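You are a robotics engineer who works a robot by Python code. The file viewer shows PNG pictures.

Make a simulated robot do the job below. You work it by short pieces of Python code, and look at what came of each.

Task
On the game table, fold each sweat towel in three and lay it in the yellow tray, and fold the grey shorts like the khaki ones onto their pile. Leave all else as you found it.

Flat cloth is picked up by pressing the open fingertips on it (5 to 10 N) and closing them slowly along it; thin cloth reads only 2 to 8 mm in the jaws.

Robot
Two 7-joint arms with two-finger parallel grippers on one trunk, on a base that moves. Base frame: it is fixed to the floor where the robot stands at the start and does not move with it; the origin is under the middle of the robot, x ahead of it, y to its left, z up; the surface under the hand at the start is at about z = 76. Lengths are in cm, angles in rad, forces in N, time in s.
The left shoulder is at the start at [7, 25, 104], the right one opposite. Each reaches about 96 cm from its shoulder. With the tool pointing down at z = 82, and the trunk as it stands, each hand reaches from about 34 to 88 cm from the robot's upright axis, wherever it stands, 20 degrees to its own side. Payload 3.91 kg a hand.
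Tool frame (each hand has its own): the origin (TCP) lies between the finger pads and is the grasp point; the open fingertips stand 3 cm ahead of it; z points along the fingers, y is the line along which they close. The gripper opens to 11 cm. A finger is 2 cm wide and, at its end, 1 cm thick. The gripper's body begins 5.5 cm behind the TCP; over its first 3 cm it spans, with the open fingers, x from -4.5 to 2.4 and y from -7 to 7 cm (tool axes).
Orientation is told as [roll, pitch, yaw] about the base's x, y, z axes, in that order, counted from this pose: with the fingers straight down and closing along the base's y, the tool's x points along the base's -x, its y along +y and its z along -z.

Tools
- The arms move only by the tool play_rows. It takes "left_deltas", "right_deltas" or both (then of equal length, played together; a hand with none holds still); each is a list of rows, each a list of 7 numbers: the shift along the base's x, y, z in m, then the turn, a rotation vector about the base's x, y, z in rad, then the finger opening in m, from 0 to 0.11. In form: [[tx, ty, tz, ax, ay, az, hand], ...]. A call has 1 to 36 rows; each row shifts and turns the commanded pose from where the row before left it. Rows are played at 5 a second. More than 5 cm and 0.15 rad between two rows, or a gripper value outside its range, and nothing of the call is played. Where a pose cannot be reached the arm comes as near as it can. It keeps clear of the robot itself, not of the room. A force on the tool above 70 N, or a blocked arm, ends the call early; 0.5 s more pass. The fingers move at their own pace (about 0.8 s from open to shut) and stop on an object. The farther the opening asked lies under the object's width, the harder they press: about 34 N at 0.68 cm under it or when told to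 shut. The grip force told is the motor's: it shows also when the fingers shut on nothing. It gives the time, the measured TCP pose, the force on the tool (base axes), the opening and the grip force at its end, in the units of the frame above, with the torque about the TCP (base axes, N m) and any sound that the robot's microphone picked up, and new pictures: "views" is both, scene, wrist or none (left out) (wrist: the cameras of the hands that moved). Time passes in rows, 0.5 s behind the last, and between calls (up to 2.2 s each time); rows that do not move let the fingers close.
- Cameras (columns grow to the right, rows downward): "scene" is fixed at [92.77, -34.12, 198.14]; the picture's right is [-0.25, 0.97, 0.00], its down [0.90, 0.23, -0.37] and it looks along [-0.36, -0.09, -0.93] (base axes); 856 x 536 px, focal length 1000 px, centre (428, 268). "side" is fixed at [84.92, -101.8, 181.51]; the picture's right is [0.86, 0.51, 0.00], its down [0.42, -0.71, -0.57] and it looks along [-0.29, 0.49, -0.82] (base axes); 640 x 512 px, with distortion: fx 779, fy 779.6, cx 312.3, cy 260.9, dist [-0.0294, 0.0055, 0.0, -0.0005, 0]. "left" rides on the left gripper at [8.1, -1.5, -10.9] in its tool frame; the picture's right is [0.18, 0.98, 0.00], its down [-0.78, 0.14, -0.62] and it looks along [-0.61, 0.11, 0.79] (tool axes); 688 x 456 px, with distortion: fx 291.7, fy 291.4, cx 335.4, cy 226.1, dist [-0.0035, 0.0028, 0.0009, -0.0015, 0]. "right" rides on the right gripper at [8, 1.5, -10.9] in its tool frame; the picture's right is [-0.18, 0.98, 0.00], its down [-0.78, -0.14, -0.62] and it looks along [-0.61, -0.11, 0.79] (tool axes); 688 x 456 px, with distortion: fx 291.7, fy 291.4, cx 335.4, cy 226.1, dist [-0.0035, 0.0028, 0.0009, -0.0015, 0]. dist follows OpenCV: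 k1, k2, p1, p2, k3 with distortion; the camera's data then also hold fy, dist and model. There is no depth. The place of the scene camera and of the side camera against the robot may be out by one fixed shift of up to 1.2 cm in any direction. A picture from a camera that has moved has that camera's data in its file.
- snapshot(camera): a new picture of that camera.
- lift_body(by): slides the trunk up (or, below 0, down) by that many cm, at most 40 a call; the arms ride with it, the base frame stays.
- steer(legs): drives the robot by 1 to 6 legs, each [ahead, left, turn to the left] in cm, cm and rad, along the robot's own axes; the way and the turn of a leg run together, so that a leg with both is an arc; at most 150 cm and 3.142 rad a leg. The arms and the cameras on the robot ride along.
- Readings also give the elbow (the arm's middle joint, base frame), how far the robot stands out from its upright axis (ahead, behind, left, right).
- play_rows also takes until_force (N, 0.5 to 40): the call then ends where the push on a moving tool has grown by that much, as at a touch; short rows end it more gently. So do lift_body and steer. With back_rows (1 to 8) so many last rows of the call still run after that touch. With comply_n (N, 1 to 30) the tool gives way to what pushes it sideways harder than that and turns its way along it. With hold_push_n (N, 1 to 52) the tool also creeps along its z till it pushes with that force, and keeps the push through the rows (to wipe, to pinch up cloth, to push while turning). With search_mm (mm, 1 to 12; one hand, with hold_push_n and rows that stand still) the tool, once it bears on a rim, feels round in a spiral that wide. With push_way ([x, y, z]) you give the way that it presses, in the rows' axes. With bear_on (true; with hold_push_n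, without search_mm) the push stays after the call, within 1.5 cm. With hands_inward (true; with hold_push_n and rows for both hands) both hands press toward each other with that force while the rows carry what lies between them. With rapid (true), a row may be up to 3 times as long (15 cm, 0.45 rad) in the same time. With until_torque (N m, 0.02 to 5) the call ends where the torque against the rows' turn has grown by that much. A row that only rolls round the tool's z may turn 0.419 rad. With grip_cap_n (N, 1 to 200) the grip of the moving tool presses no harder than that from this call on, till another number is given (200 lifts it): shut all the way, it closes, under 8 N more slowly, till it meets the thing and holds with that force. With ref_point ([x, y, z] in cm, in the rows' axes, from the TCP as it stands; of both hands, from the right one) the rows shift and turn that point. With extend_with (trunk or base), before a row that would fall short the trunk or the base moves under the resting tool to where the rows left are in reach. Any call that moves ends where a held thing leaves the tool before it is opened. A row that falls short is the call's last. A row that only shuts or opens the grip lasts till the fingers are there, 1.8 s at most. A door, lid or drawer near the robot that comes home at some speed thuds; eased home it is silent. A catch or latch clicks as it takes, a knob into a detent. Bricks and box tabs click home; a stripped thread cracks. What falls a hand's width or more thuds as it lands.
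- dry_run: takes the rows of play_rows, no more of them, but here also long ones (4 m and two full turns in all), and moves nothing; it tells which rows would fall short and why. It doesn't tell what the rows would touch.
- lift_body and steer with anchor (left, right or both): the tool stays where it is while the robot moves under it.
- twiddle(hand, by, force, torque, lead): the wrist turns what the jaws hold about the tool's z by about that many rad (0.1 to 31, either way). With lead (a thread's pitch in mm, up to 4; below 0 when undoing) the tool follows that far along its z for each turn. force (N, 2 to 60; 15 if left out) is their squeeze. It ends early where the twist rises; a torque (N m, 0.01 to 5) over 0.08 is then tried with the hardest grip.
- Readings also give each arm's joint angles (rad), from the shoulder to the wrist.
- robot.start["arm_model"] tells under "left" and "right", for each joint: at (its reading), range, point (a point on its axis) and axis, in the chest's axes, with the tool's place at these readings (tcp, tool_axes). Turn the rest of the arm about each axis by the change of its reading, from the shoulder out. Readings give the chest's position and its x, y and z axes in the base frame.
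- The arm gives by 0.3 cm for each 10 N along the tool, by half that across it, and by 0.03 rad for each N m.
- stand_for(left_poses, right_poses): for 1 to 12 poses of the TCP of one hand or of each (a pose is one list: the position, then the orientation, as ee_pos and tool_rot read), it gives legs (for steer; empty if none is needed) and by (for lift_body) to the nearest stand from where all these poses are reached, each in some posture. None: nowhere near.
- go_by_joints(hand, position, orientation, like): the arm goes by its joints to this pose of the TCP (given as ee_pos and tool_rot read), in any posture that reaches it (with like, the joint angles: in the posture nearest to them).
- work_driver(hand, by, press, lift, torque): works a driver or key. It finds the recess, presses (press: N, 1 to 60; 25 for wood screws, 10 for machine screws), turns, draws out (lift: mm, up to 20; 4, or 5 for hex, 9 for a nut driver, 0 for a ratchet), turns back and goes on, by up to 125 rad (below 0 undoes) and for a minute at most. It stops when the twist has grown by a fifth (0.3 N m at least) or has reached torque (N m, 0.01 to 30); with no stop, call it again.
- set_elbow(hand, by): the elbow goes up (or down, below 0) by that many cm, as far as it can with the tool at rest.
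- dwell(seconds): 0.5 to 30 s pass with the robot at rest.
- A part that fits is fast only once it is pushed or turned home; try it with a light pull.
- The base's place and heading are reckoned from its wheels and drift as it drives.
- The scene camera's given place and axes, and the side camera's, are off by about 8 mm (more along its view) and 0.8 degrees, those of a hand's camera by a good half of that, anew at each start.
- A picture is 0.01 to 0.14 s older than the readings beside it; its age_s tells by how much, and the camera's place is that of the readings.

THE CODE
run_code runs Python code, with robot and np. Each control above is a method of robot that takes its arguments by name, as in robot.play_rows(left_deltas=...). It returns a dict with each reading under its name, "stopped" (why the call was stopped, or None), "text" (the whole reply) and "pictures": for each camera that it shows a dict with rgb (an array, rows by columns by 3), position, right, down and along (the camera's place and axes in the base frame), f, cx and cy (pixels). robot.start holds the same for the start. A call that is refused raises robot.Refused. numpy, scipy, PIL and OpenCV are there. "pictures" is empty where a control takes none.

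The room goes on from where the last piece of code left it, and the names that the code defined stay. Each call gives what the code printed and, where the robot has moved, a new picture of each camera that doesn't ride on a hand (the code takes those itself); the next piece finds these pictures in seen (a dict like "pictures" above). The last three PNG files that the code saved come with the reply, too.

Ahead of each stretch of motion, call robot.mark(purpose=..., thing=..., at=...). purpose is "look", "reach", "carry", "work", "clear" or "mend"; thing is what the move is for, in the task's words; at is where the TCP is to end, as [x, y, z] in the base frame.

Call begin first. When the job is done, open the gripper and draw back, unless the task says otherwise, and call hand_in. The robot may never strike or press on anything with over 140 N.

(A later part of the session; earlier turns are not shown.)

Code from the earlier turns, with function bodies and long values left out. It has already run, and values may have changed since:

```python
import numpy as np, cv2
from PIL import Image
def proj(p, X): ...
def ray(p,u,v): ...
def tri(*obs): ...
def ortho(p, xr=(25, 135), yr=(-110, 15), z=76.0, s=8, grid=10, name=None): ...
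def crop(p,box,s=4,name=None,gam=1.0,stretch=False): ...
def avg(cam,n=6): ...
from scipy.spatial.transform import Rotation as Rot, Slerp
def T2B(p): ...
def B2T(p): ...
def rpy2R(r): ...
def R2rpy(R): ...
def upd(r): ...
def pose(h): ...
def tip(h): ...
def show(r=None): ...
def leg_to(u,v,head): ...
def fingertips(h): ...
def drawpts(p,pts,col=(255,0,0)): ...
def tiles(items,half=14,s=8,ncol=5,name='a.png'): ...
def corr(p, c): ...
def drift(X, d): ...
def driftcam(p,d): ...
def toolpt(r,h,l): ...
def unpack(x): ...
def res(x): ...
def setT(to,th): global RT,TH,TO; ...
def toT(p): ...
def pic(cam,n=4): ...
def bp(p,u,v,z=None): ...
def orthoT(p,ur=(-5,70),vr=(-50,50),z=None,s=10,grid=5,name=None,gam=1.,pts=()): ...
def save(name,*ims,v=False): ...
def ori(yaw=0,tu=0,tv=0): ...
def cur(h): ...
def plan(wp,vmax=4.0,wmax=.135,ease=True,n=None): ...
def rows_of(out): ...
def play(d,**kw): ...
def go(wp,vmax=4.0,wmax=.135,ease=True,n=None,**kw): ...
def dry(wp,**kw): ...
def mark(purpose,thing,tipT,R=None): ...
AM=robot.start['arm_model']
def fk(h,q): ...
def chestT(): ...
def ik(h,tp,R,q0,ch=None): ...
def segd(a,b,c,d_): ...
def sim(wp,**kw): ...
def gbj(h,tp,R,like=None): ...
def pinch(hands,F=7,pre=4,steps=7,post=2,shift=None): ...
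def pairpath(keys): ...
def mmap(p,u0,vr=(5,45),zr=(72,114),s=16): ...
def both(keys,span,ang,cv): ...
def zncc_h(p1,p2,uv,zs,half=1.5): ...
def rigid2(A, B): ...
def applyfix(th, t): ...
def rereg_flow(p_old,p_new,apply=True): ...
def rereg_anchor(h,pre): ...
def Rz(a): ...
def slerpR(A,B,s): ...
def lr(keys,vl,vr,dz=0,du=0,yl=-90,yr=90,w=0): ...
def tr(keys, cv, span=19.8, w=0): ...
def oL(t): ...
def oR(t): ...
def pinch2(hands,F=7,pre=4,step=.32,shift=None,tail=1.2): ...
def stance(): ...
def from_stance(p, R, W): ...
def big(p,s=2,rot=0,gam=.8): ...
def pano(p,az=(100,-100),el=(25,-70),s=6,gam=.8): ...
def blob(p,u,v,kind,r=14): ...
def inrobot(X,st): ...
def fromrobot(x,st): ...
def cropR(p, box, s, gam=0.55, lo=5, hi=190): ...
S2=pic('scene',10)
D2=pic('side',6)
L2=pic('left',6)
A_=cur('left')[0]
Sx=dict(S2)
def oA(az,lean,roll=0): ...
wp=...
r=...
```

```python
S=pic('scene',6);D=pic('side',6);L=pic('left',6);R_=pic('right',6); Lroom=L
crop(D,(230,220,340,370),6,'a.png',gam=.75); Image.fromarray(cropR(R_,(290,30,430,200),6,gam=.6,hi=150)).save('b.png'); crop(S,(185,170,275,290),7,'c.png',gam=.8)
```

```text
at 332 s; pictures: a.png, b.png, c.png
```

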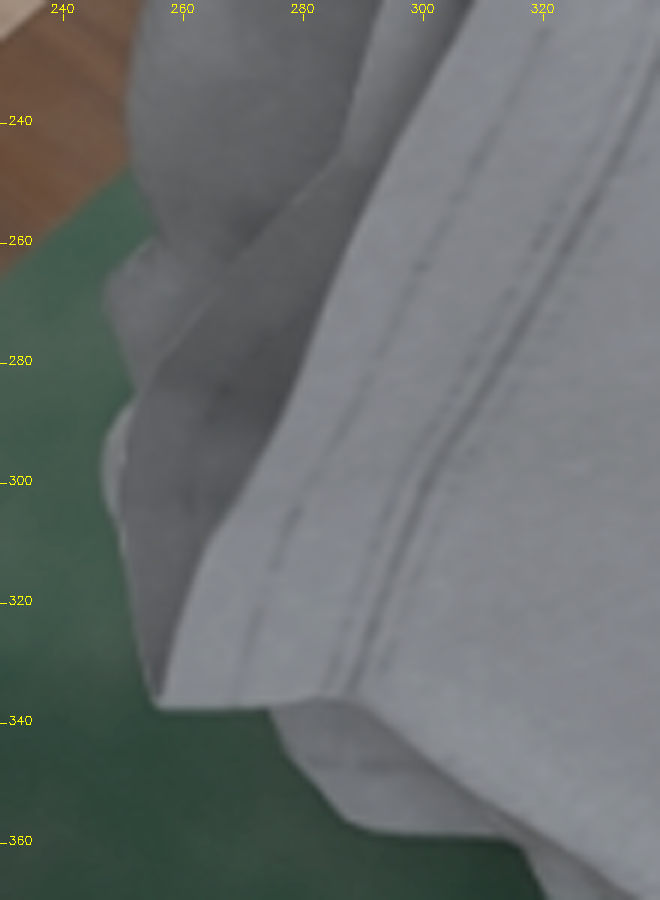

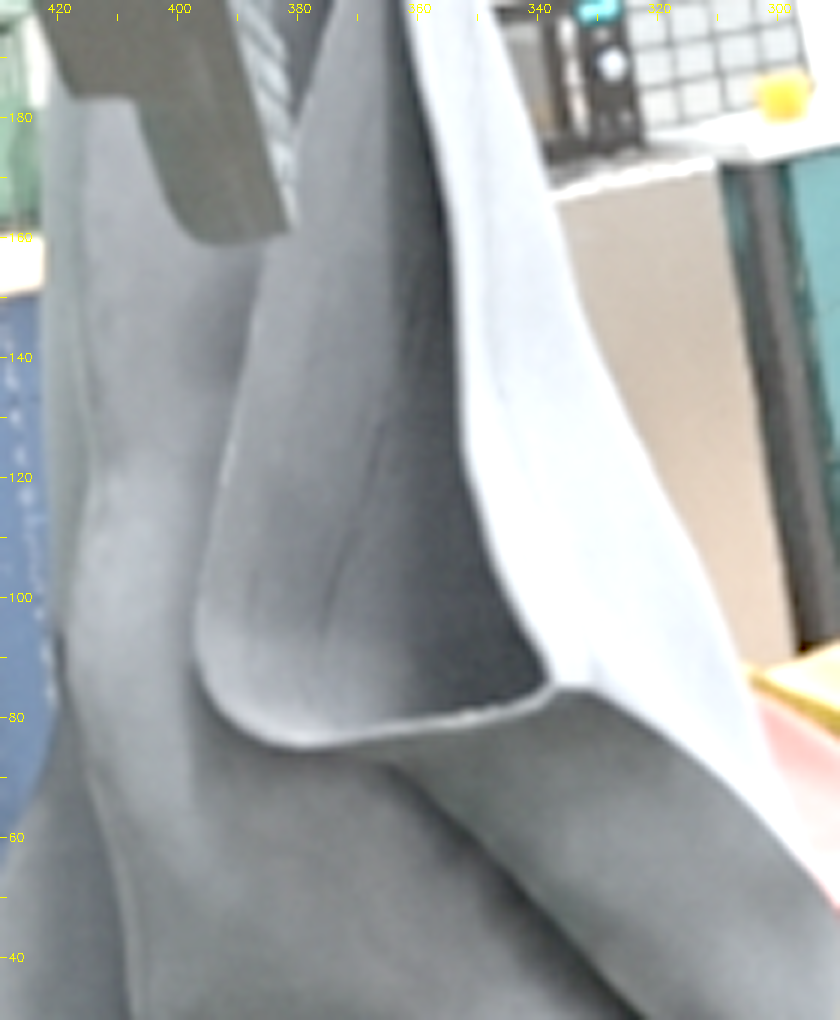

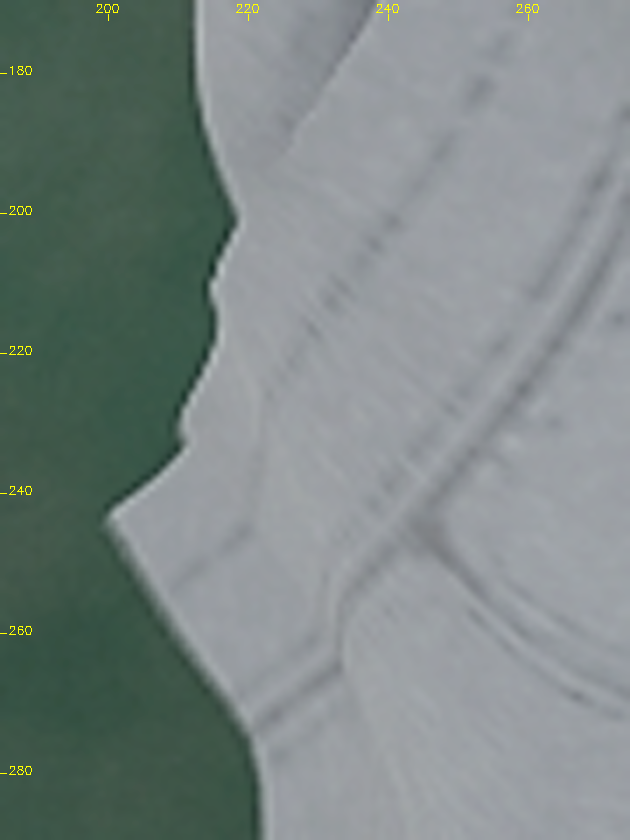

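```python
B_,e=tri((D,256,337),(R_,338,85),(S,200,243.5)); print('B',B_,e, tri((D,256,337),(R_,338,85)))
B2,e=tri((D,287,336),(R_,331,85),(S,220.5,273.5)); print('seam at band line',B2,e)
sd=(B2-B_)/np.linalg.norm(B2-B_); print('seam dir',sd,np.linalg.norm(B2-B_))
def onplane(p,u,v,P0,n): d=ray(p,u,v); return p['position']+d*((P0-p['position'])@n)/(d@n)
def epi(p,u,v,q,poly):
    # point on the ray of p that projects onto the polyline in q
    d=ray(p,u,v); t=np.linspace(5,140,2700); X=p['position']+t[:,None]*d; uv=proj(q,X); poly=np.array(poly,float); best=np.full(len(t),1e9)
    for a,b in zip(poly[:-1],poly[1:]):
        s=np.clip(((uv-a)@(b-a))/((b-a)@(b-a)),0,1); best=np.minimum(best,np.linalg.norm(uv-a-s[:,None]*(b-a),axis=1))
    i=best.argmin(); return X[i].round(1),best[i].round(1)
e1=[(256,337),(259,324),(264,310),(276,291),(283,272),(292,250),(308,220)]
e2=[(256,337),(252,322),(249,303),(250,291),(256,280),(270,262),(286,246),(294,220)]
for q in((345,100),(352,122),(354,160)): print('edge1',epi(R_,*q,D,e1))
for q in((350,80),(365,77),(382,75),(396,90),(392,120),(386,150)): print('edge2',epi(R_,*q,D,e2))
```

```text
B [ 29.73492329  -8.48250455 102.79880492] [np.float64(0.008301418657680314), np.float64(0.36681850108247765), np.float64(0.3726391109310248)] (array([ 29.54958431,  -8.33418957, 102.71643224]), [np.float64(0.1590902383543948), np.float64(0.15909023835438282)])
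seam at band line [ 31.71157455  -5.47041103 101.35670246] [np.float64(0.04811656266881745), np.float64(0.14168716747593904), np.float64(0.11816906047225151)]
seam dir [ 0.50935964  0.77618086 -0.37161274] 3.8806593632661306
edge1 (array([ 29.3,  -7.4, 104.1]), np.float64(0.0))
edge1 (array([ 29.4,  -6.3, 106.1]), np.float64(0.0))
edge1 (array([ 30.3,  -5. , 109.9]), np.float64(0.1))
edge2 (array([ 28.4,  -7.6, 102.5]), np.float64(0.2))
edge2 (array([ 27.1,  -6.7, 102.3]), np.float64(0.1))
edge2 (array([ 25.7,  -5.5, 102.3]), np.float64(0.1))
edge2 (array([ 24.9,  -3.9, 103.6]), np.float64(0.0))
edge2 (array([ 25.9,  -3.4, 106.3]), np.float64(0.0))
edge2 (array([ 27.1,  -3.1, 109.3]), np.float64(0.0))
at 332 s; pictures: none, as the robot has not moved
```

```python
B_=np.array([29.6,-8.4,102.75]); nz=lambda a:np.array(a,float)/np.linalg.norm(a)
bis=nz(nz([-.15,.57,.81])*1.15+nz([-.82,.55,-.15])); bis=nz(bis-(bis@sd)*sd)
RB=np.stack([-bis,np.cross(sd,-bis),sd],1); print(RB.round(2))
pre=B_+1.8*bis-2.0*sd
wp={'right':[(pre-4*sd+[0,0,.5],slerpR(cur('right')[1],RB,.75),6.8),(pre,RB,6.8)]}
sim(wp); r=dry({'right':wp['right']+[(pre+5.5*sd,RB,6.8)]})
if 'short' not in r['text']:
    mark('reach','grey shorts',pre+5.5*sd,RB)
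    r=go(wp,vmax=2.5)
    D=pic('side',3);R_=pic('right',4)
    crop(D,(170,240,340,400),5,'a.png',gam=.75); Image.fromarray(cropR(R_,(200,60,480,280),4,gam=.6,hi=170)).save('b.png')
```

```text
[[ 0.61 -0.61  0.51]
 [-0.63  0.02  0.78]
 [-0.48 -0.8  -0.37]]
2  l e0.0 q[ 2.3  0.5 -1.8  1.3  2.1 -1.7  2.4] elb[  2.  30. 147.] r e0.0 q[ 1.6  1.  -1.6  2.1  1.6 -0.5 -0.2] elb[ -1. -68. 124.] gap 34.0
5  l e0.0 q[ 2.3  0.5 -1.8  1.3  2.1 -1.7  2.4] elb[  2.  30. 147.] r e0.0 q[ 1.4  0.9 -1.6  2.1  1.  -0.5 -0.1] elb[  2. -65. 120.] gap 33.9
8  l e0.0 q[ 2.3  0.5 -1.8  1.3  2.1 -1.7  2.4] elb[  2.  30. 147.] r e0.0 q[ 1.3  0.7 -1.5  2.   0.6 -0.5 -0.2] elb[  5. -62. 115.] gap 34.2
9  l e0.0 q[ 2.3  0.5 -1.8  1.3  2.1 -1.7  2.4] elb[  2.  30. 147.] r e0.0 q[ 1.3  0.7 -1.5  2.   0.6 -0.5 -0.2] elb[  5. -61. 115.] gap 34.3
11 every row is in reach
rows 9
t 337.2 stopped: None
  left tip(T) [ 29.92   4.23 136.03] rpyT [-10.    0.1  89.9] w 0.2 grip 5.8 F(T) [ 0.3  0.1 -2.2] q [ 2.33  0.49 -1.83  1.36  2.06 -1.7   2.41] elb [  1.  30. 148.]
  right tip(T) [ 27.5   -8.76 104.37] rpyT [-65.  -28.3 133.8] w 6.86 grip 0.1 F(T) [ 2.   1.2 -2.8] q [ 1.36  0.7  -1.61  2.04  0.5  -0.46 -0.11] elb [  5. -61. 116.]
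["right joints allow a turn about the tool's z of: [4.538, -4.712]"]
at 337 s; pictures: scene, side, a.png, b.png
```

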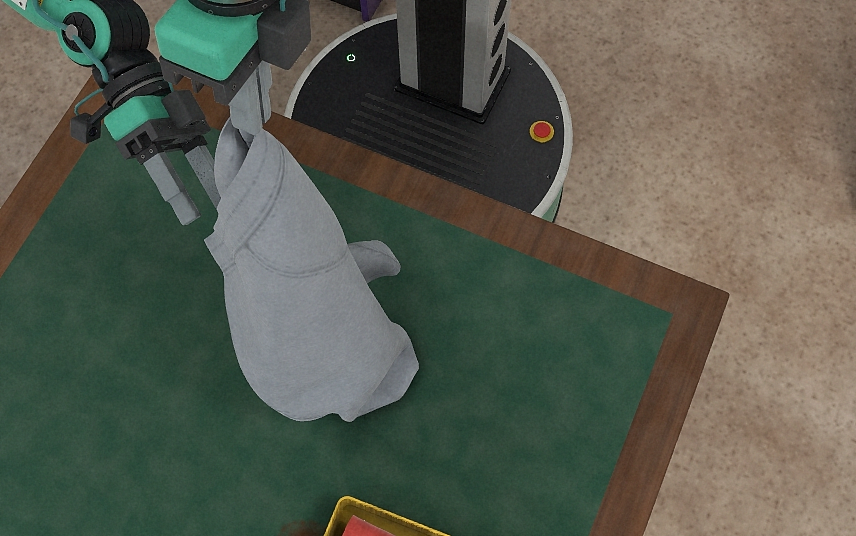

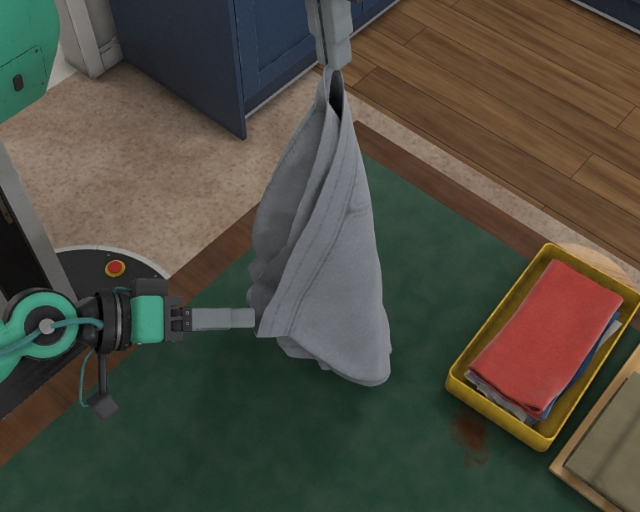

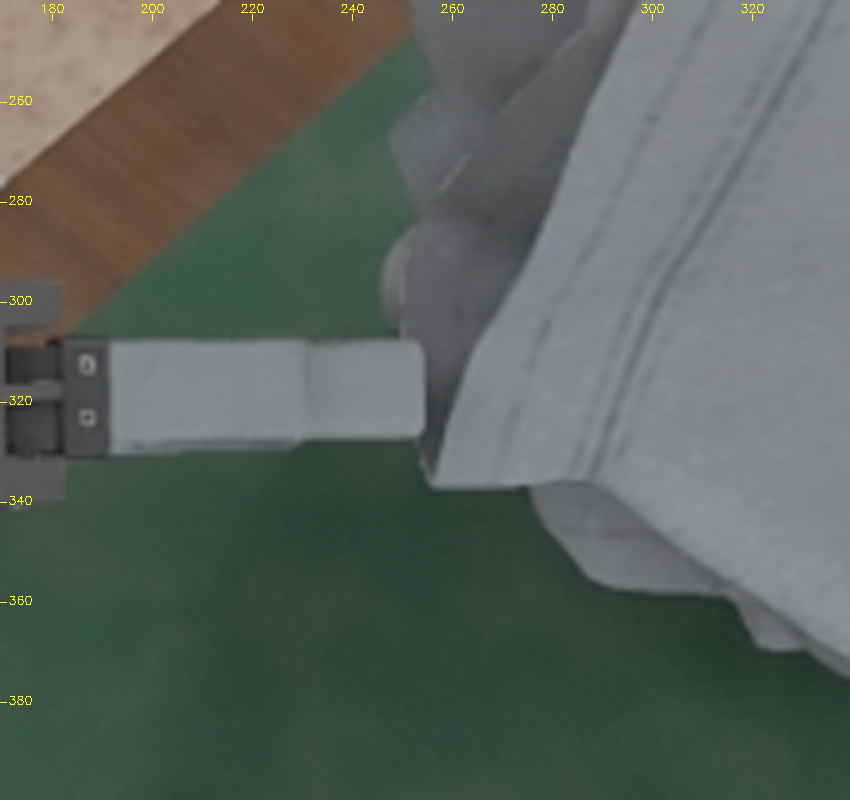

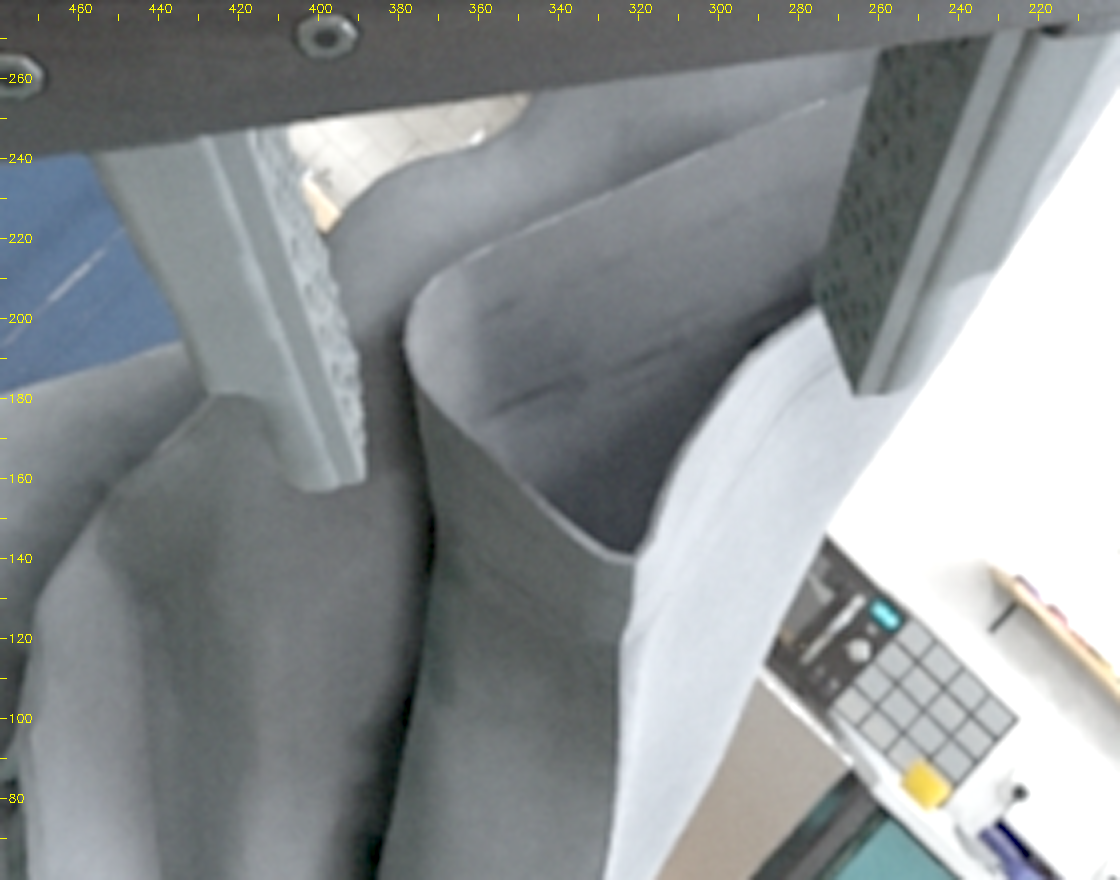

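```python
g=pre+5.3*sd+.1*bis
r=go({'right':[(pre+2.5*sd,RB,6.6),(g-.3*sd,RB,5.6),(g,RB,3.5)]},n=7,ease=False)
r=play({'right_deltas':[[0,0,0,0,0,0,w] for w in(.025,.015,0,0,0)]}); show()
D=pic('side',3);R_=pic('right',4)
crop(D,(200,240,370,400),5,'a.png',gam=.75); Image.fromarray(cropR(R_,(200,60,480,280),4,gam=.6,hi=170)).save('b.png')
```

```text
rows 7
t 338.9 stopped: None
  left tip(T) [ 29.93   4.24 136.02] rpyT [-10.    0.1  89.9] w 0.2 grip 6.1 F(T) [ 0.2 -0.1 -2.2] q [ 2.33  0.49 -1.83  1.36  2.06 -1.7   2.41] elb [  1.  30. 148.]
  right tip(T) [ 30.08  -4.69 102.34] rpyT [-65.4 -28.8 134.4] w 3.46 grip 0.0 F(T) [ 2.   1.  -3.2] q [ 1.32  0.58 -1.6   1.9   0.48 -0.43 -0.12] elb [  8. -57. 114.]
["right joints allow a turn about the tool's z of: [4.538, -4.712]"]
t 340.9 stopped: None
  left tip(T) [ 29.93   4.25 136.  ] rpyT [-10.    0.1  89.9] w 0.2 grip 6.4 F(T) [ 0.1 -0.1 -2.9] q [ 2.33  0.49 -1.83  1.36  2.06 -1.7   2.41] elb [  1.  30. 148.]
  right tip(T) [ 30.06  -4.71 102.42] rpyT [-65.1 -28.6 134.3] w 0.33 grip 34.0 F(T) [ 2.1  1.4 -2.3] q [ 1.32  0.58 -1.61  1.9   0.49 -0.44 -0.12] elb [  8. -57. 115.]
at 341 s; pictures: scene, side, a.png, b.png
```

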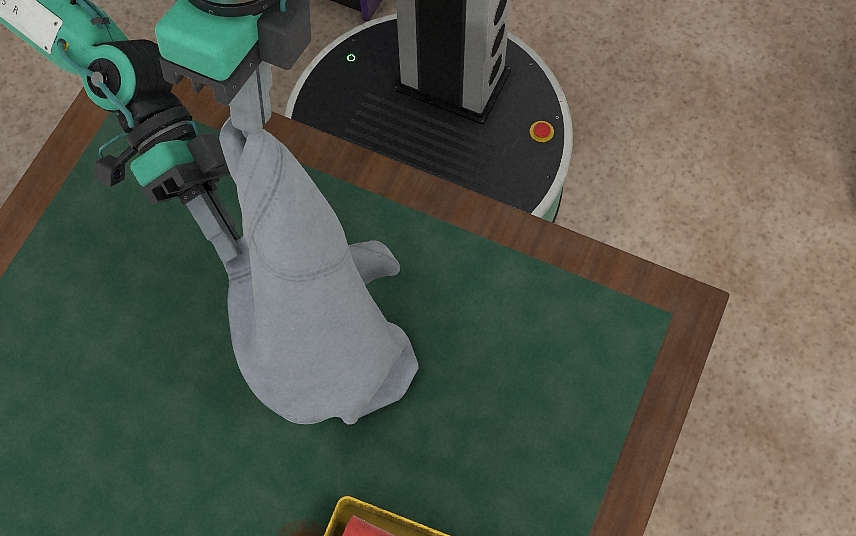

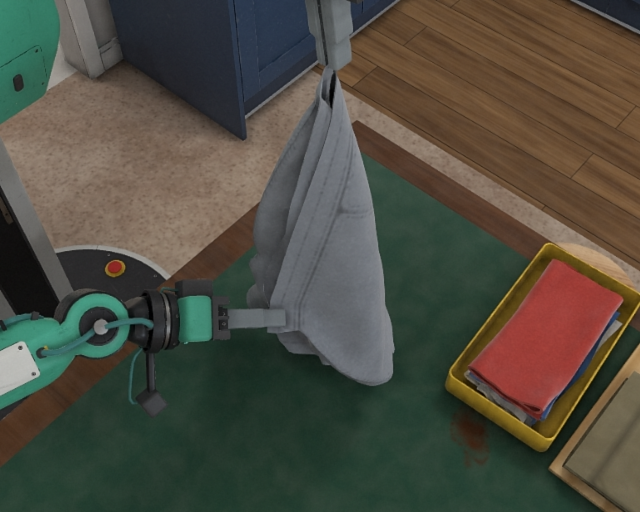

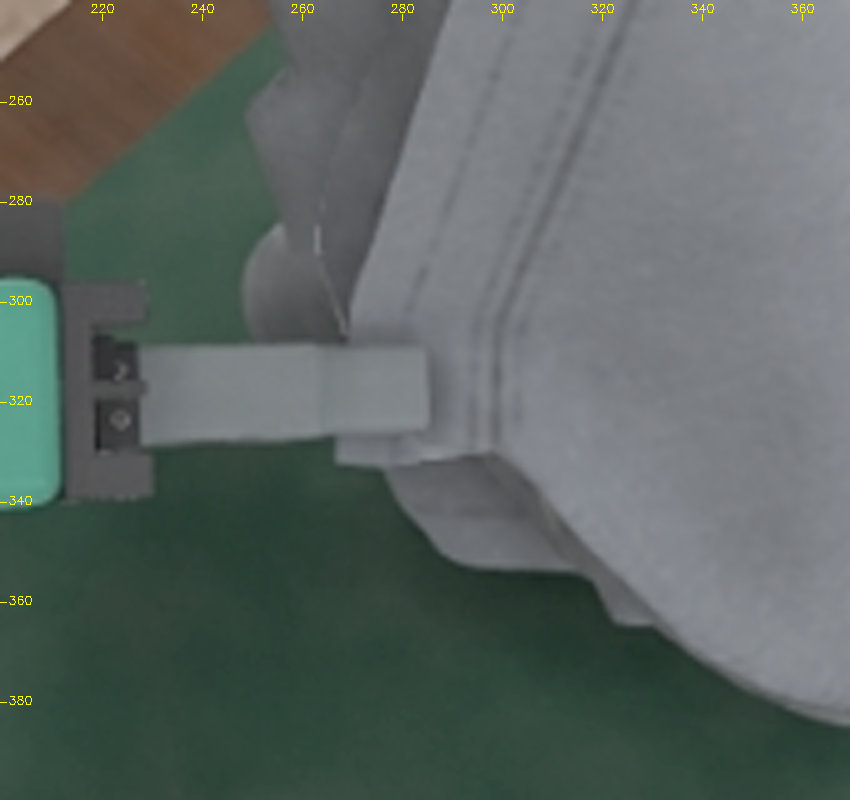

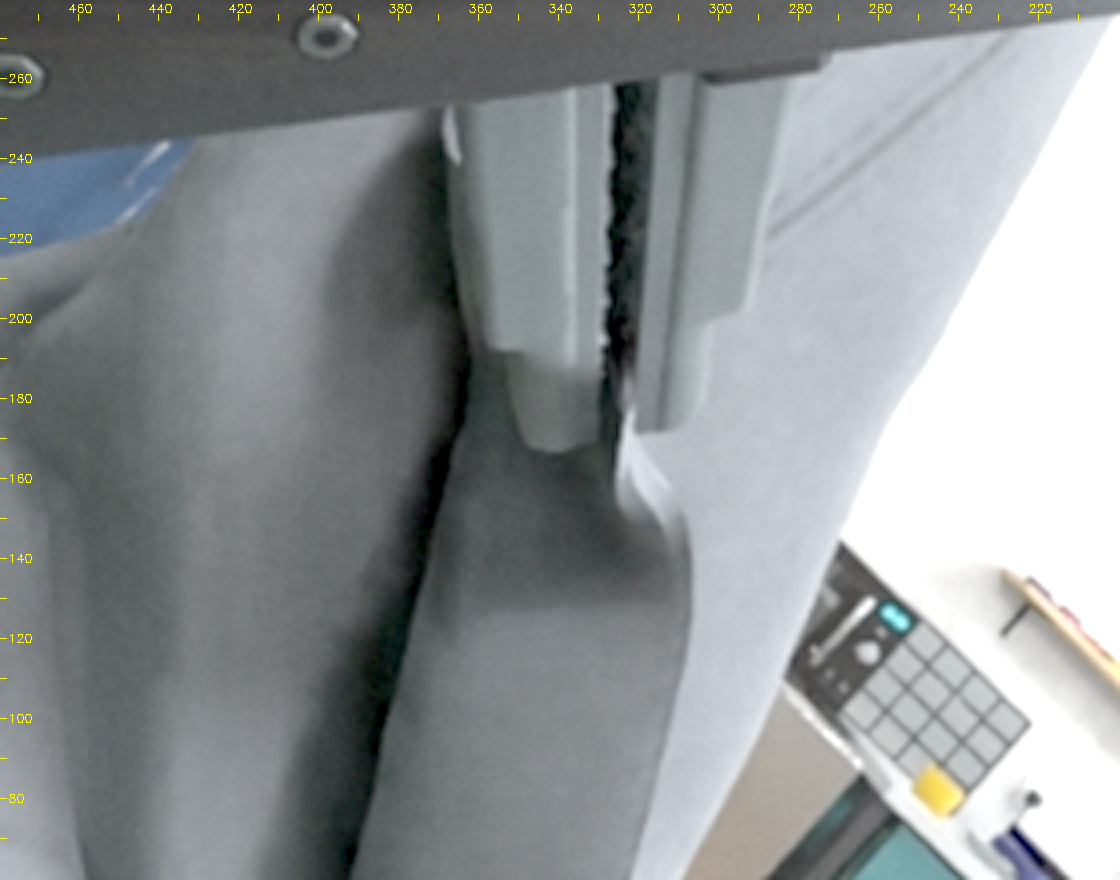

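```python
RBn=cur('right')[1]; Rf=ori(90,25)
K=[(30,(31,4,135.5),48,12,.25,32.8),(50,(33,3.2,134),-8,16,.52,32.5),(72,(36,2.2,131.5),-62,21,.8,32.8),(90,(40,1.3,128.5),-90,25,1,33.5)]
wp={'left':[],'right':[]}
for al,pl,yw,tl,s,rad in K:
    a=np.radians(al); pl=np.array(pl,float)
    wp['left'].append((pl,ori(yw,tl),0)); wp['right'].append((pl+rad*np.array([0,-np.sin(a),-np.cos(a)]),slerpR(RBn,Rf,s),0))
o=plan(wp,3,.13); print(np.linalg.norm(o['left'][0]-o['right'][0],axis=1).round(1))
sim(wp,vmax=3,wmax=.13); r=dry(wp,vmax=3,wmax=.13)
```

```text
[34.8 34.5 34.1 33.7 33.4 33.1 32.8 32.7 32.6 32.5 32.5 32.5 32.5 32.5
 32.5 32.5 32.5 32.6 32.6 32.7 32.7 32.8 32.8 32.9 33.1 33.3 33.5]
2  l e0.0 q[ 2.3  0.5 -1.8  1.3  2.  -1.7  2.2] elb[  2.  30. 147.] r e0.0 q[ 1.4  0.6 -1.6  1.9  0.6 -0.5 -0.1] elb[  8. -58. 118.] gap 33.6
5  l e0.0 q[ 2.3  0.5 -1.8  1.4  2.  -1.7  1.8] elb[  3.  30. 146.] r e0.0 q[ 1.5  0.7 -1.7  2.   0.8 -0.6 -0.2] elb[  7. -60. 122.] gap 32.6
8  l e0.0 q[ 2.2  0.5 -1.7  1.4  1.9 -1.7  1.5] elb[  3.  30. 146.] r e0.0 q[ 1.7  0.7 -1.7  2.   1.  -0.7 -0.3] elb[  6. -62. 126.] gap 32.1
11  l e0.0 q[ 2.2  0.5 -1.7  1.4  1.9 -1.7  1.1] elb[  4.  30. 145.] r e0.0 q[ 1.8  0.8 -1.7  2.   1.2 -0.8 -0.4] elb[  4. -63. 129.] gap 32.1
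14  l e0.0 q[ 2.2  0.5 -1.7  1.4  1.9 -1.7  0.7] elb[  4.  30. 144.] r e0.0 q[ 1.8  0.8 -1.7  1.9  1.3 -0.9 -0.5] elb[  3. -63. 131.] gap 32.1
17  l e0.0 q[ 2.2  0.5 -1.7  1.4  1.8 -1.7  0.4] elb[  5.  30. 143.] r e0.0 q[ 1.9  0.8 -1.7  1.9  1.4 -1.  -0.5] elb[  3. -63. 133.] gap 32.2
20  l e0.0 q[ 2.1  0.5 -1.7  1.4  1.8 -1.6 -0. ] elb[  5.  30. 143.] r e0.0 q[ 2.   0.8 -1.7  1.8  1.5 -1.2 -0.6] elb[  3. -63. 135.] gap 32.5
23  l e0.0 q[ 2.1  0.5 -1.7  1.4  1.7 -1.6 -0.4] elb[  6.  30. 141.] r e0.0 q[ 2.   0.7 -1.7  1.6  1.6 -1.3 -0.7] elb[  3. -60. 138.] gap 32.8
26  l e0.0 q[ 2.1  0.4 -1.7  1.3  1.6 -1.5 -0.7] elb[  7.  29. 140.] r e0.0 q[ 2.1  0.6 -1.7  1.4  1.7 -1.5 -0.8] elb[  5. -57. 140.] gap 33.5
26 every row is in reach
at 342 s; pictures: scene, side
```

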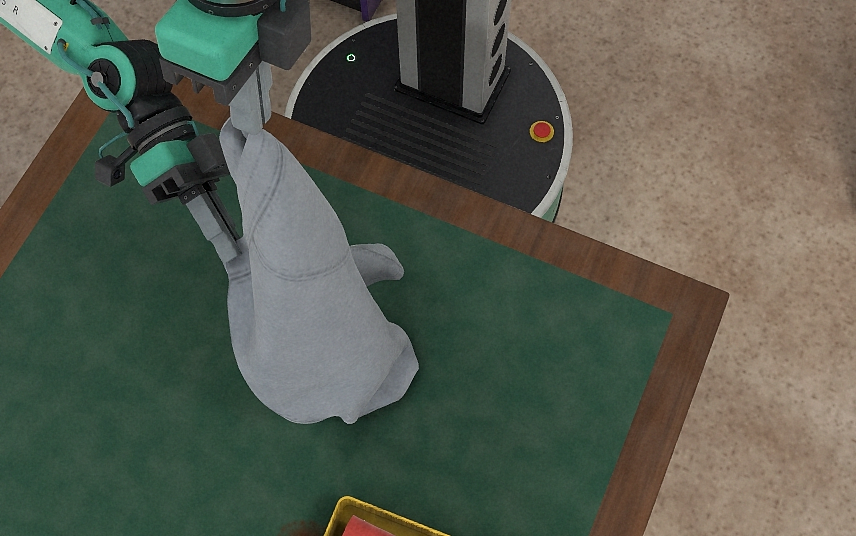

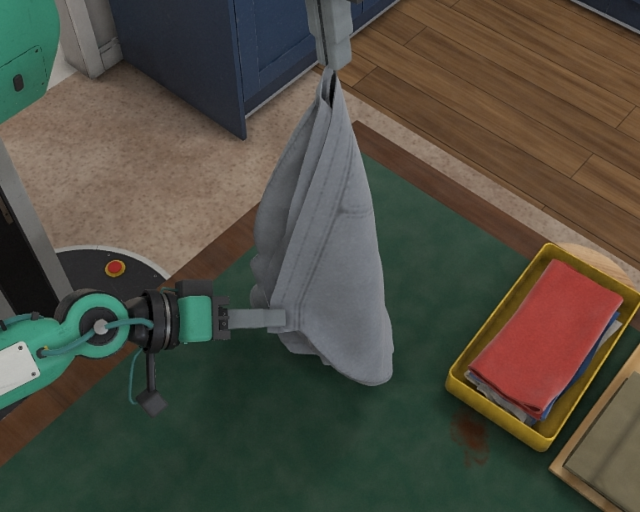

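```python
mark('work','grey shorts',[40,-15.5,128.5],Rf)
r=go(wp,vmax=3,wmax=.13)
S=pic('scene',2);D=pic('side',2);L=pic('left',2);R_=pic('right',2)
save('a.png',R_['rgb'][::-1,::-1].copy(),L['rgb'][::-1,::-1].copy())
```

```text
rows 26
t 348.2 stopped: None
  left tip(T) [ 39.98   1.24 128.61] rpyT [ 25.   -0.1 -89.8] w 0.2 grip 5.9 F(T) [ 0.1 -0.2 -1.4] q [ 2.06  0.45 -1.66  1.35  1.63 -1.52 -0.67] elb [  7.  29. 140.]
  right tip(T) [ 40.02 -32.16 128.48] rpyT [-24.9   0.1  90.1] w 0.3 grip 33.6 F(T) [-0.1  1.2 -1.6] q [ 2.17  0.57 -1.83  1.4   1.73 -1.42 -0.78] elb [  3. -57. 142.]
["left joints allow a turn about the tool's z of: [2.269, -3.665]", "right joints allow a turn about the tool's z of: [3.84, -2.094]"]
at 348 s; pictures: scene, side, a.png
```

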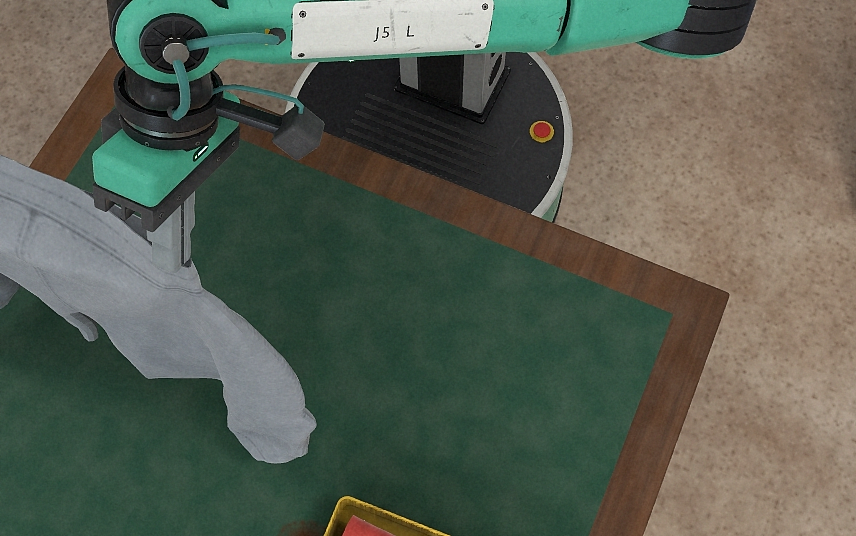

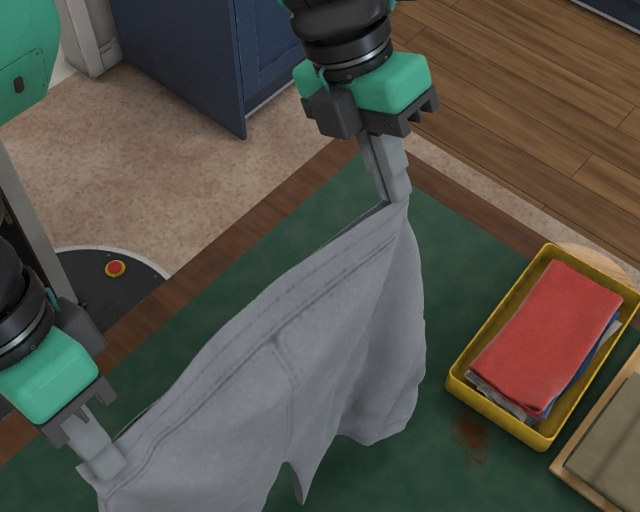

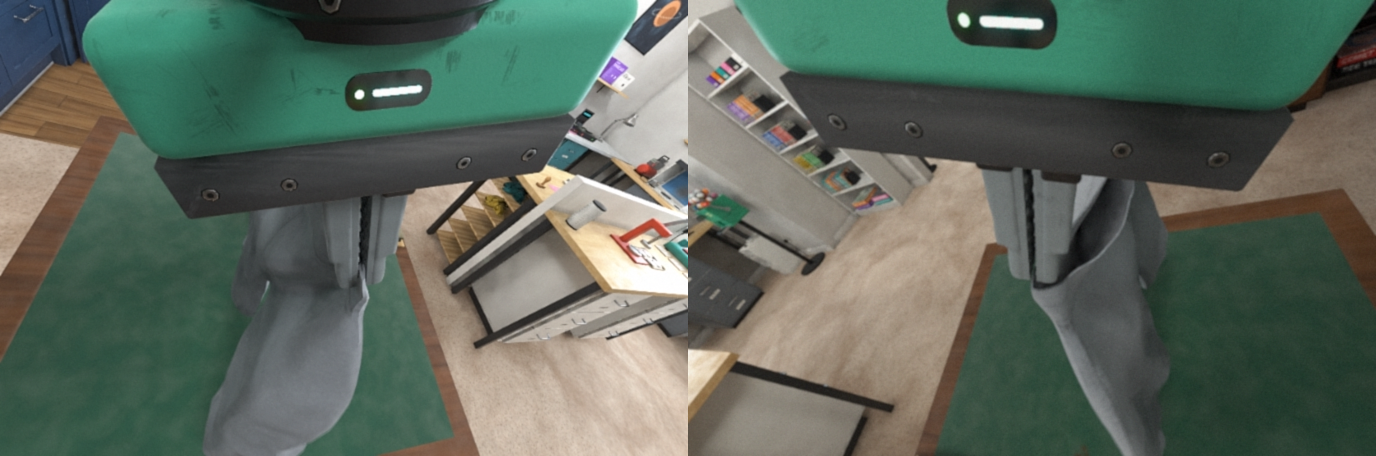

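```python
S=pic('scene',2);D=pic('side',2);L=pic('left',2);R_=pic('right',2)
crop(S,(0,240,340,480),3,'a.png',gam=.8); crop(D,(220,300,450,512),4,'b.png',gam=.8)
save('c.png',cropR(R_,(300,0,500,260),3,hi=170),cropR(L,(190,0,390,290),3,hi=170)[:780])
print(tri((S,147,378),(D,303,505)),tri((S,275,462),(D,405,428)),tri((S,222,380),(D,340,435)))
```

```text
(array([ 42.08337331, -14.70449811,  81.38553451]), [np.float64(0.012461569252136602), np.float64(0.012461569252107847)]) (array([44.64017913,  3.61592598, 78.06599509]), [np.float64(0.2700984249070123), np.float64(0.27009842490703106)]) (array([39.59931953, -5.2068524 , 84.18787331]), [np.float64(0.5802908724250746), np.float64(0.5802908724250707)])
at 351 s; pictures: a.png, b.png, c.png
```

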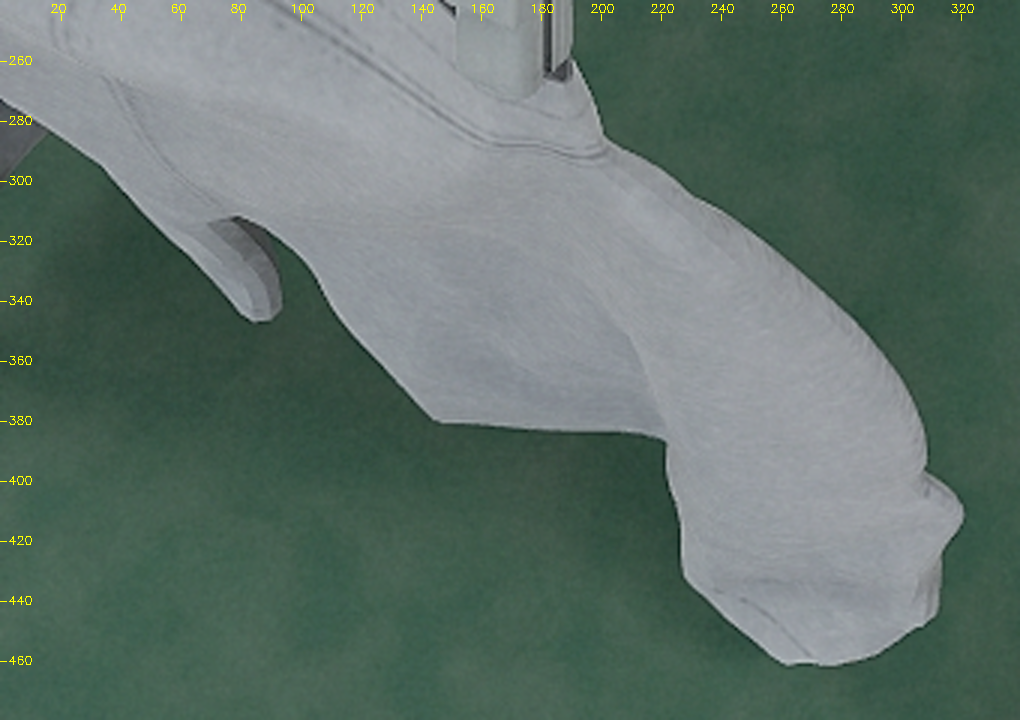

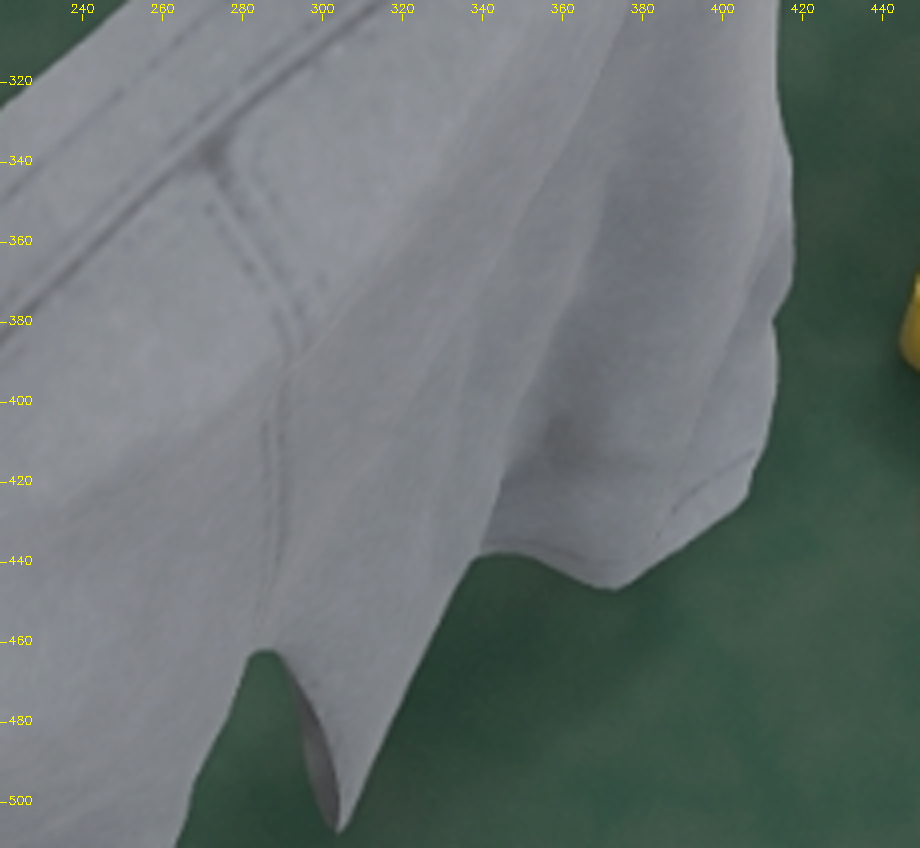

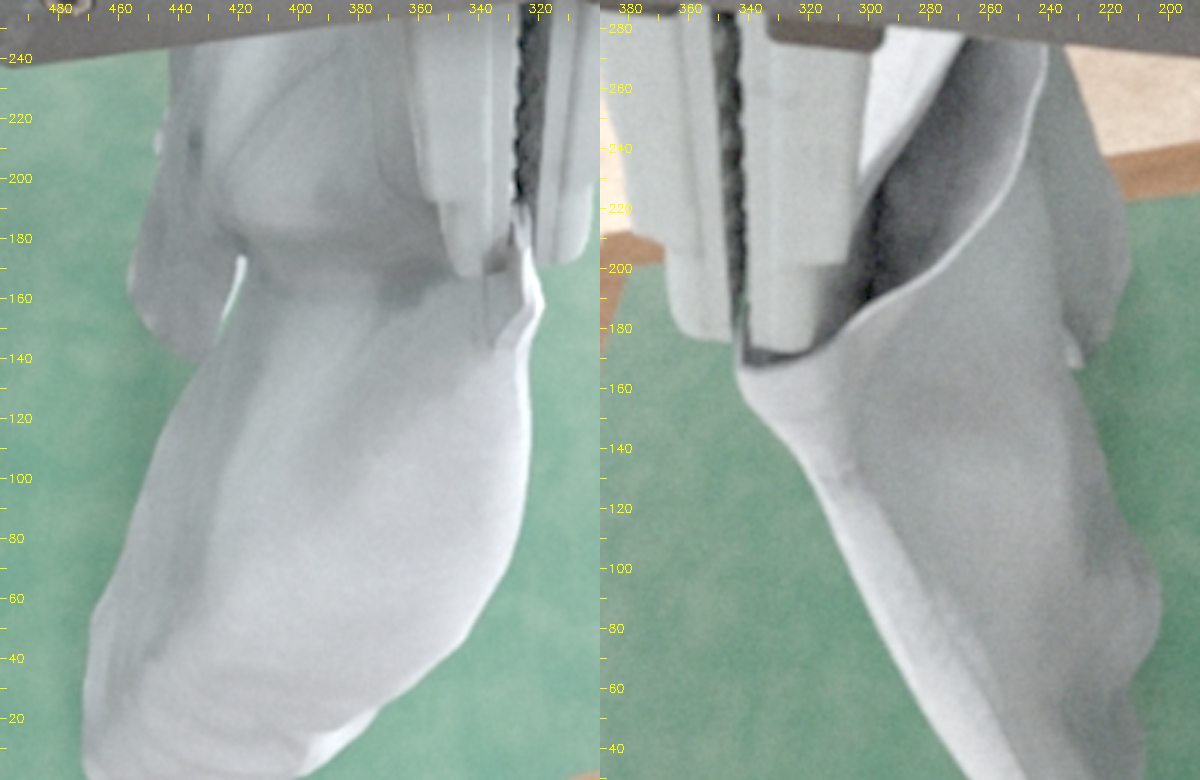

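```python
def lay(keys,cv,span,duL=-1.0):
    wp={'left':[],'right':[]}
    for k in keys:
        u_,z_,t_=k[:3]; c=k[3] if len(k)>3 else cv; R=ori(-90,t_)
        wp['left'].append((np.array([u_,c+span/2,z_])+duL*R[:,2],R,0)); wp['right'].append((np.array([u_,c-span/2,z_]),ori(90,t_),0))
    return wp
wp=lay([(50,130,33,-16.6),(55,128.6,37),(50,123.5,37),(38,113.5,36),(22,99,35),(8,86,34),(-1,79.5,33)],-17,34.2)
sim(wp,vmax=3.2); r=dry(wp,vmax=3.2)
```

```text
2  l e0.0 q[ 2.   0.4 -1.7  1.2  1.6 -1.5 -0.8] elb[  8.  26. 140.] r e0.0 q[ 2.1  0.5 -1.8  1.2  1.7 -1.4 -0.9] elb[  5. -55. 141.] gap 33.9
5  l e0.0 q[ 2.   0.2 -1.7  0.8  1.5 -1.3 -0.9] elb[ 11.  20. 138.] r e0.0 q[ 2.   0.4 -1.8  0.9  1.7 -1.2 -1. ] elb[  9. -50. 139.] gap 34.2
8  l e0.0 q[ 2.   0.4 -1.7  1.2  1.4 -1.3 -0.7] elb[ 10.  26. 137.] r e0.0 q[ 2.   0.6 -1.9  1.3  1.5 -1.1 -0.8] elb[  6. -56. 138.] gap 34.2
11  l e0.0 q[ 1.9  0.5 -1.8  1.6  1.3 -1.3 -0.4] elb[  8.  31. 135.] r e0.0 q[ 2.   0.7 -1.9  1.6  1.4 -1.1 -0.6] elb[  3. -61. 137.] gap 34.2
14  l e0.0 q[ 1.9  0.6 -1.8  1.9  1.2 -1.3 -0.2] elb[  7.  34. 134.] r e0.0 q[ 2.   0.8 -2.   1.9  1.2 -1.1 -0.4] elb[  1. -64. 135.] gap 34.2
17  l e0.0 q[ 1.8  0.6 -1.9  2.1  1.1 -1.3  0. ] elb[  7.  36. 131.] r e0.0 q[ 1.9  0.9 -2.   2.1  1.  -1.1 -0.2] elb[ -0. -66. 132.] gap 34.2
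20  l e0.0 q[ 1.7  0.6 -1.9  2.3  0.9 -1.4  0.2] elb[  8.  36. 127.] r e0.0 q[ 1.8  0.9 -2.1  2.3  0.8 -1.2  0. ] elb[ -1. -68. 128.] gap 34.2
23  l e0.0 q[ 1.6  0.6 -2.   2.4  0.7 -1.5  0.4] elb[  9.  34. 122.] r e0.0 q[ 1.6  1.  -2.2  2.4  0.5 -1.3  0.2] elb[ -1. -68. 124.] gap 34.2
26  l e0.0 q[ 1.4  0.5 -2.1  2.4  0.4 -1.6  0.6] elb[  9.  32. 115.] r e0.4 q[ 1.4  0.9 -2.3  2.5  0.2 -1.4  0.4] elb[ -1. -68. 118.] gap 34.2
29  l e0.0 q[ 1.2  0.4 -2.3  2.5  0.2 -1.7  0.7] elb[  8.  29. 108.] r e0.6 q[ 1.2  0.9 -2.4  2.5 -0.  -1.5  0.5] elb[ -1. -67. 112.] gap 34.1
30  l e0.0 q[ 1.2  0.4 -2.3  2.5  0.2 -1.7  0.7] elb[  8.  29. 107.] r e0.5 q[ 1.2  0.9 -2.4  2.5 -0.1 -1.5  0.5] elb[ -1. -66. 111.] gap 34.1
30 every row is in reach
at 353 s; pictures: scene, side
```

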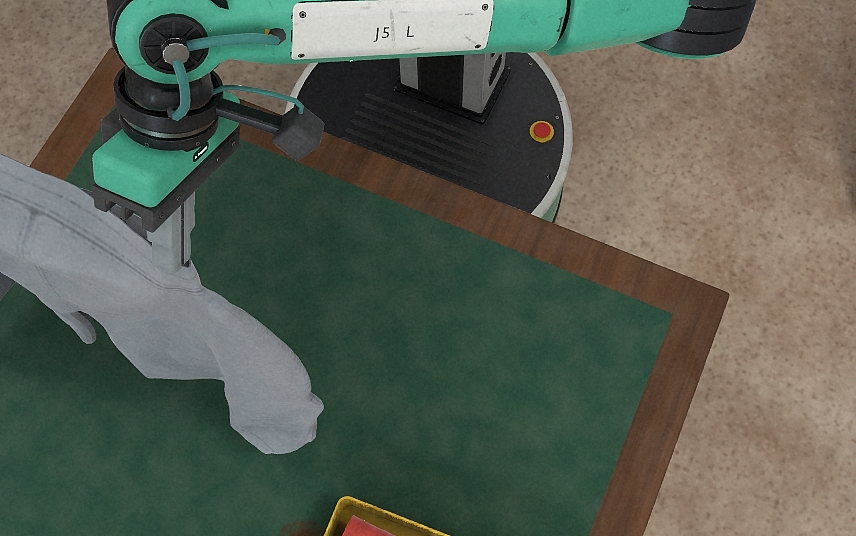

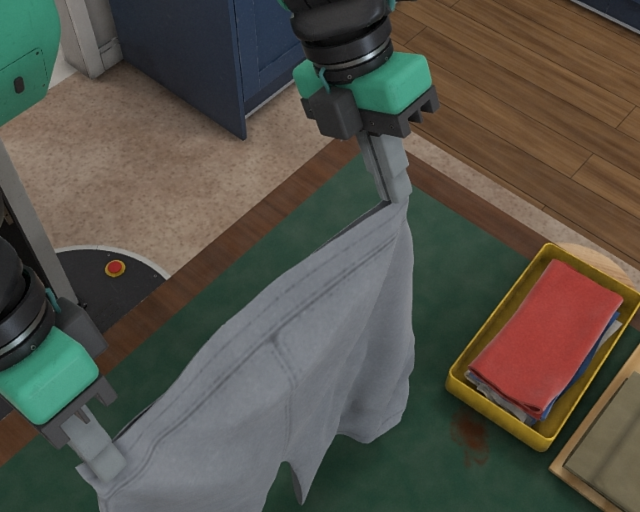

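```python
wp=lay([(50,130,33,-16.6),(55,128.6,37),(50,123.5,37),(38,113.5,36),(22,98.5,35),(7,83.5,35)],-17,34.2)
mark('work','grey shorts',[0,-17,78],ori(90,35))
r=go(wp,vmax=3.2)
S=pic('scene',4);D=pic('side',4);L=pic('left',2);R_=pic('right',2)
save('a.png',R_['rgb'][::-1,::-1].copy(),L['rgb'][::-1,::-1].copy())
orthoT(S,(-5,62),(-52,22),z=77,s=13,name='b.png',gam=.8)
```

```text
rows 27
t 358.9 stopped: None
  left tip(T) [ 6.4   0.12 84.31] rpyT [ 35.    0.1 -90.5] w 0.2 grip 6.2 F(T) [ 0.6  0.  -0.8] q [ 1.38  0.51 -2.2   2.43  0.35 -1.59  0.58] elb [  9.  31. 115.]
  right tip(T) [  7.03 -34.11  83.53] rpyT [-35.1   0.1  89.9] w 0.3 grip 34.2 F(T) [ 0.5  2.  -1.1] q [ 1.27  0.96 -2.15  2.48  0.16 -1.39  0.3 ] elb [ -3. -69. 115.]
["left joints allow a turn about the tool's z of: [4.014, -4.363]", "right joints allow a turn about the tool's z of: [4.538, -3.491]"]
at 359 s; pictures: scene, side, a.png, b.png
```

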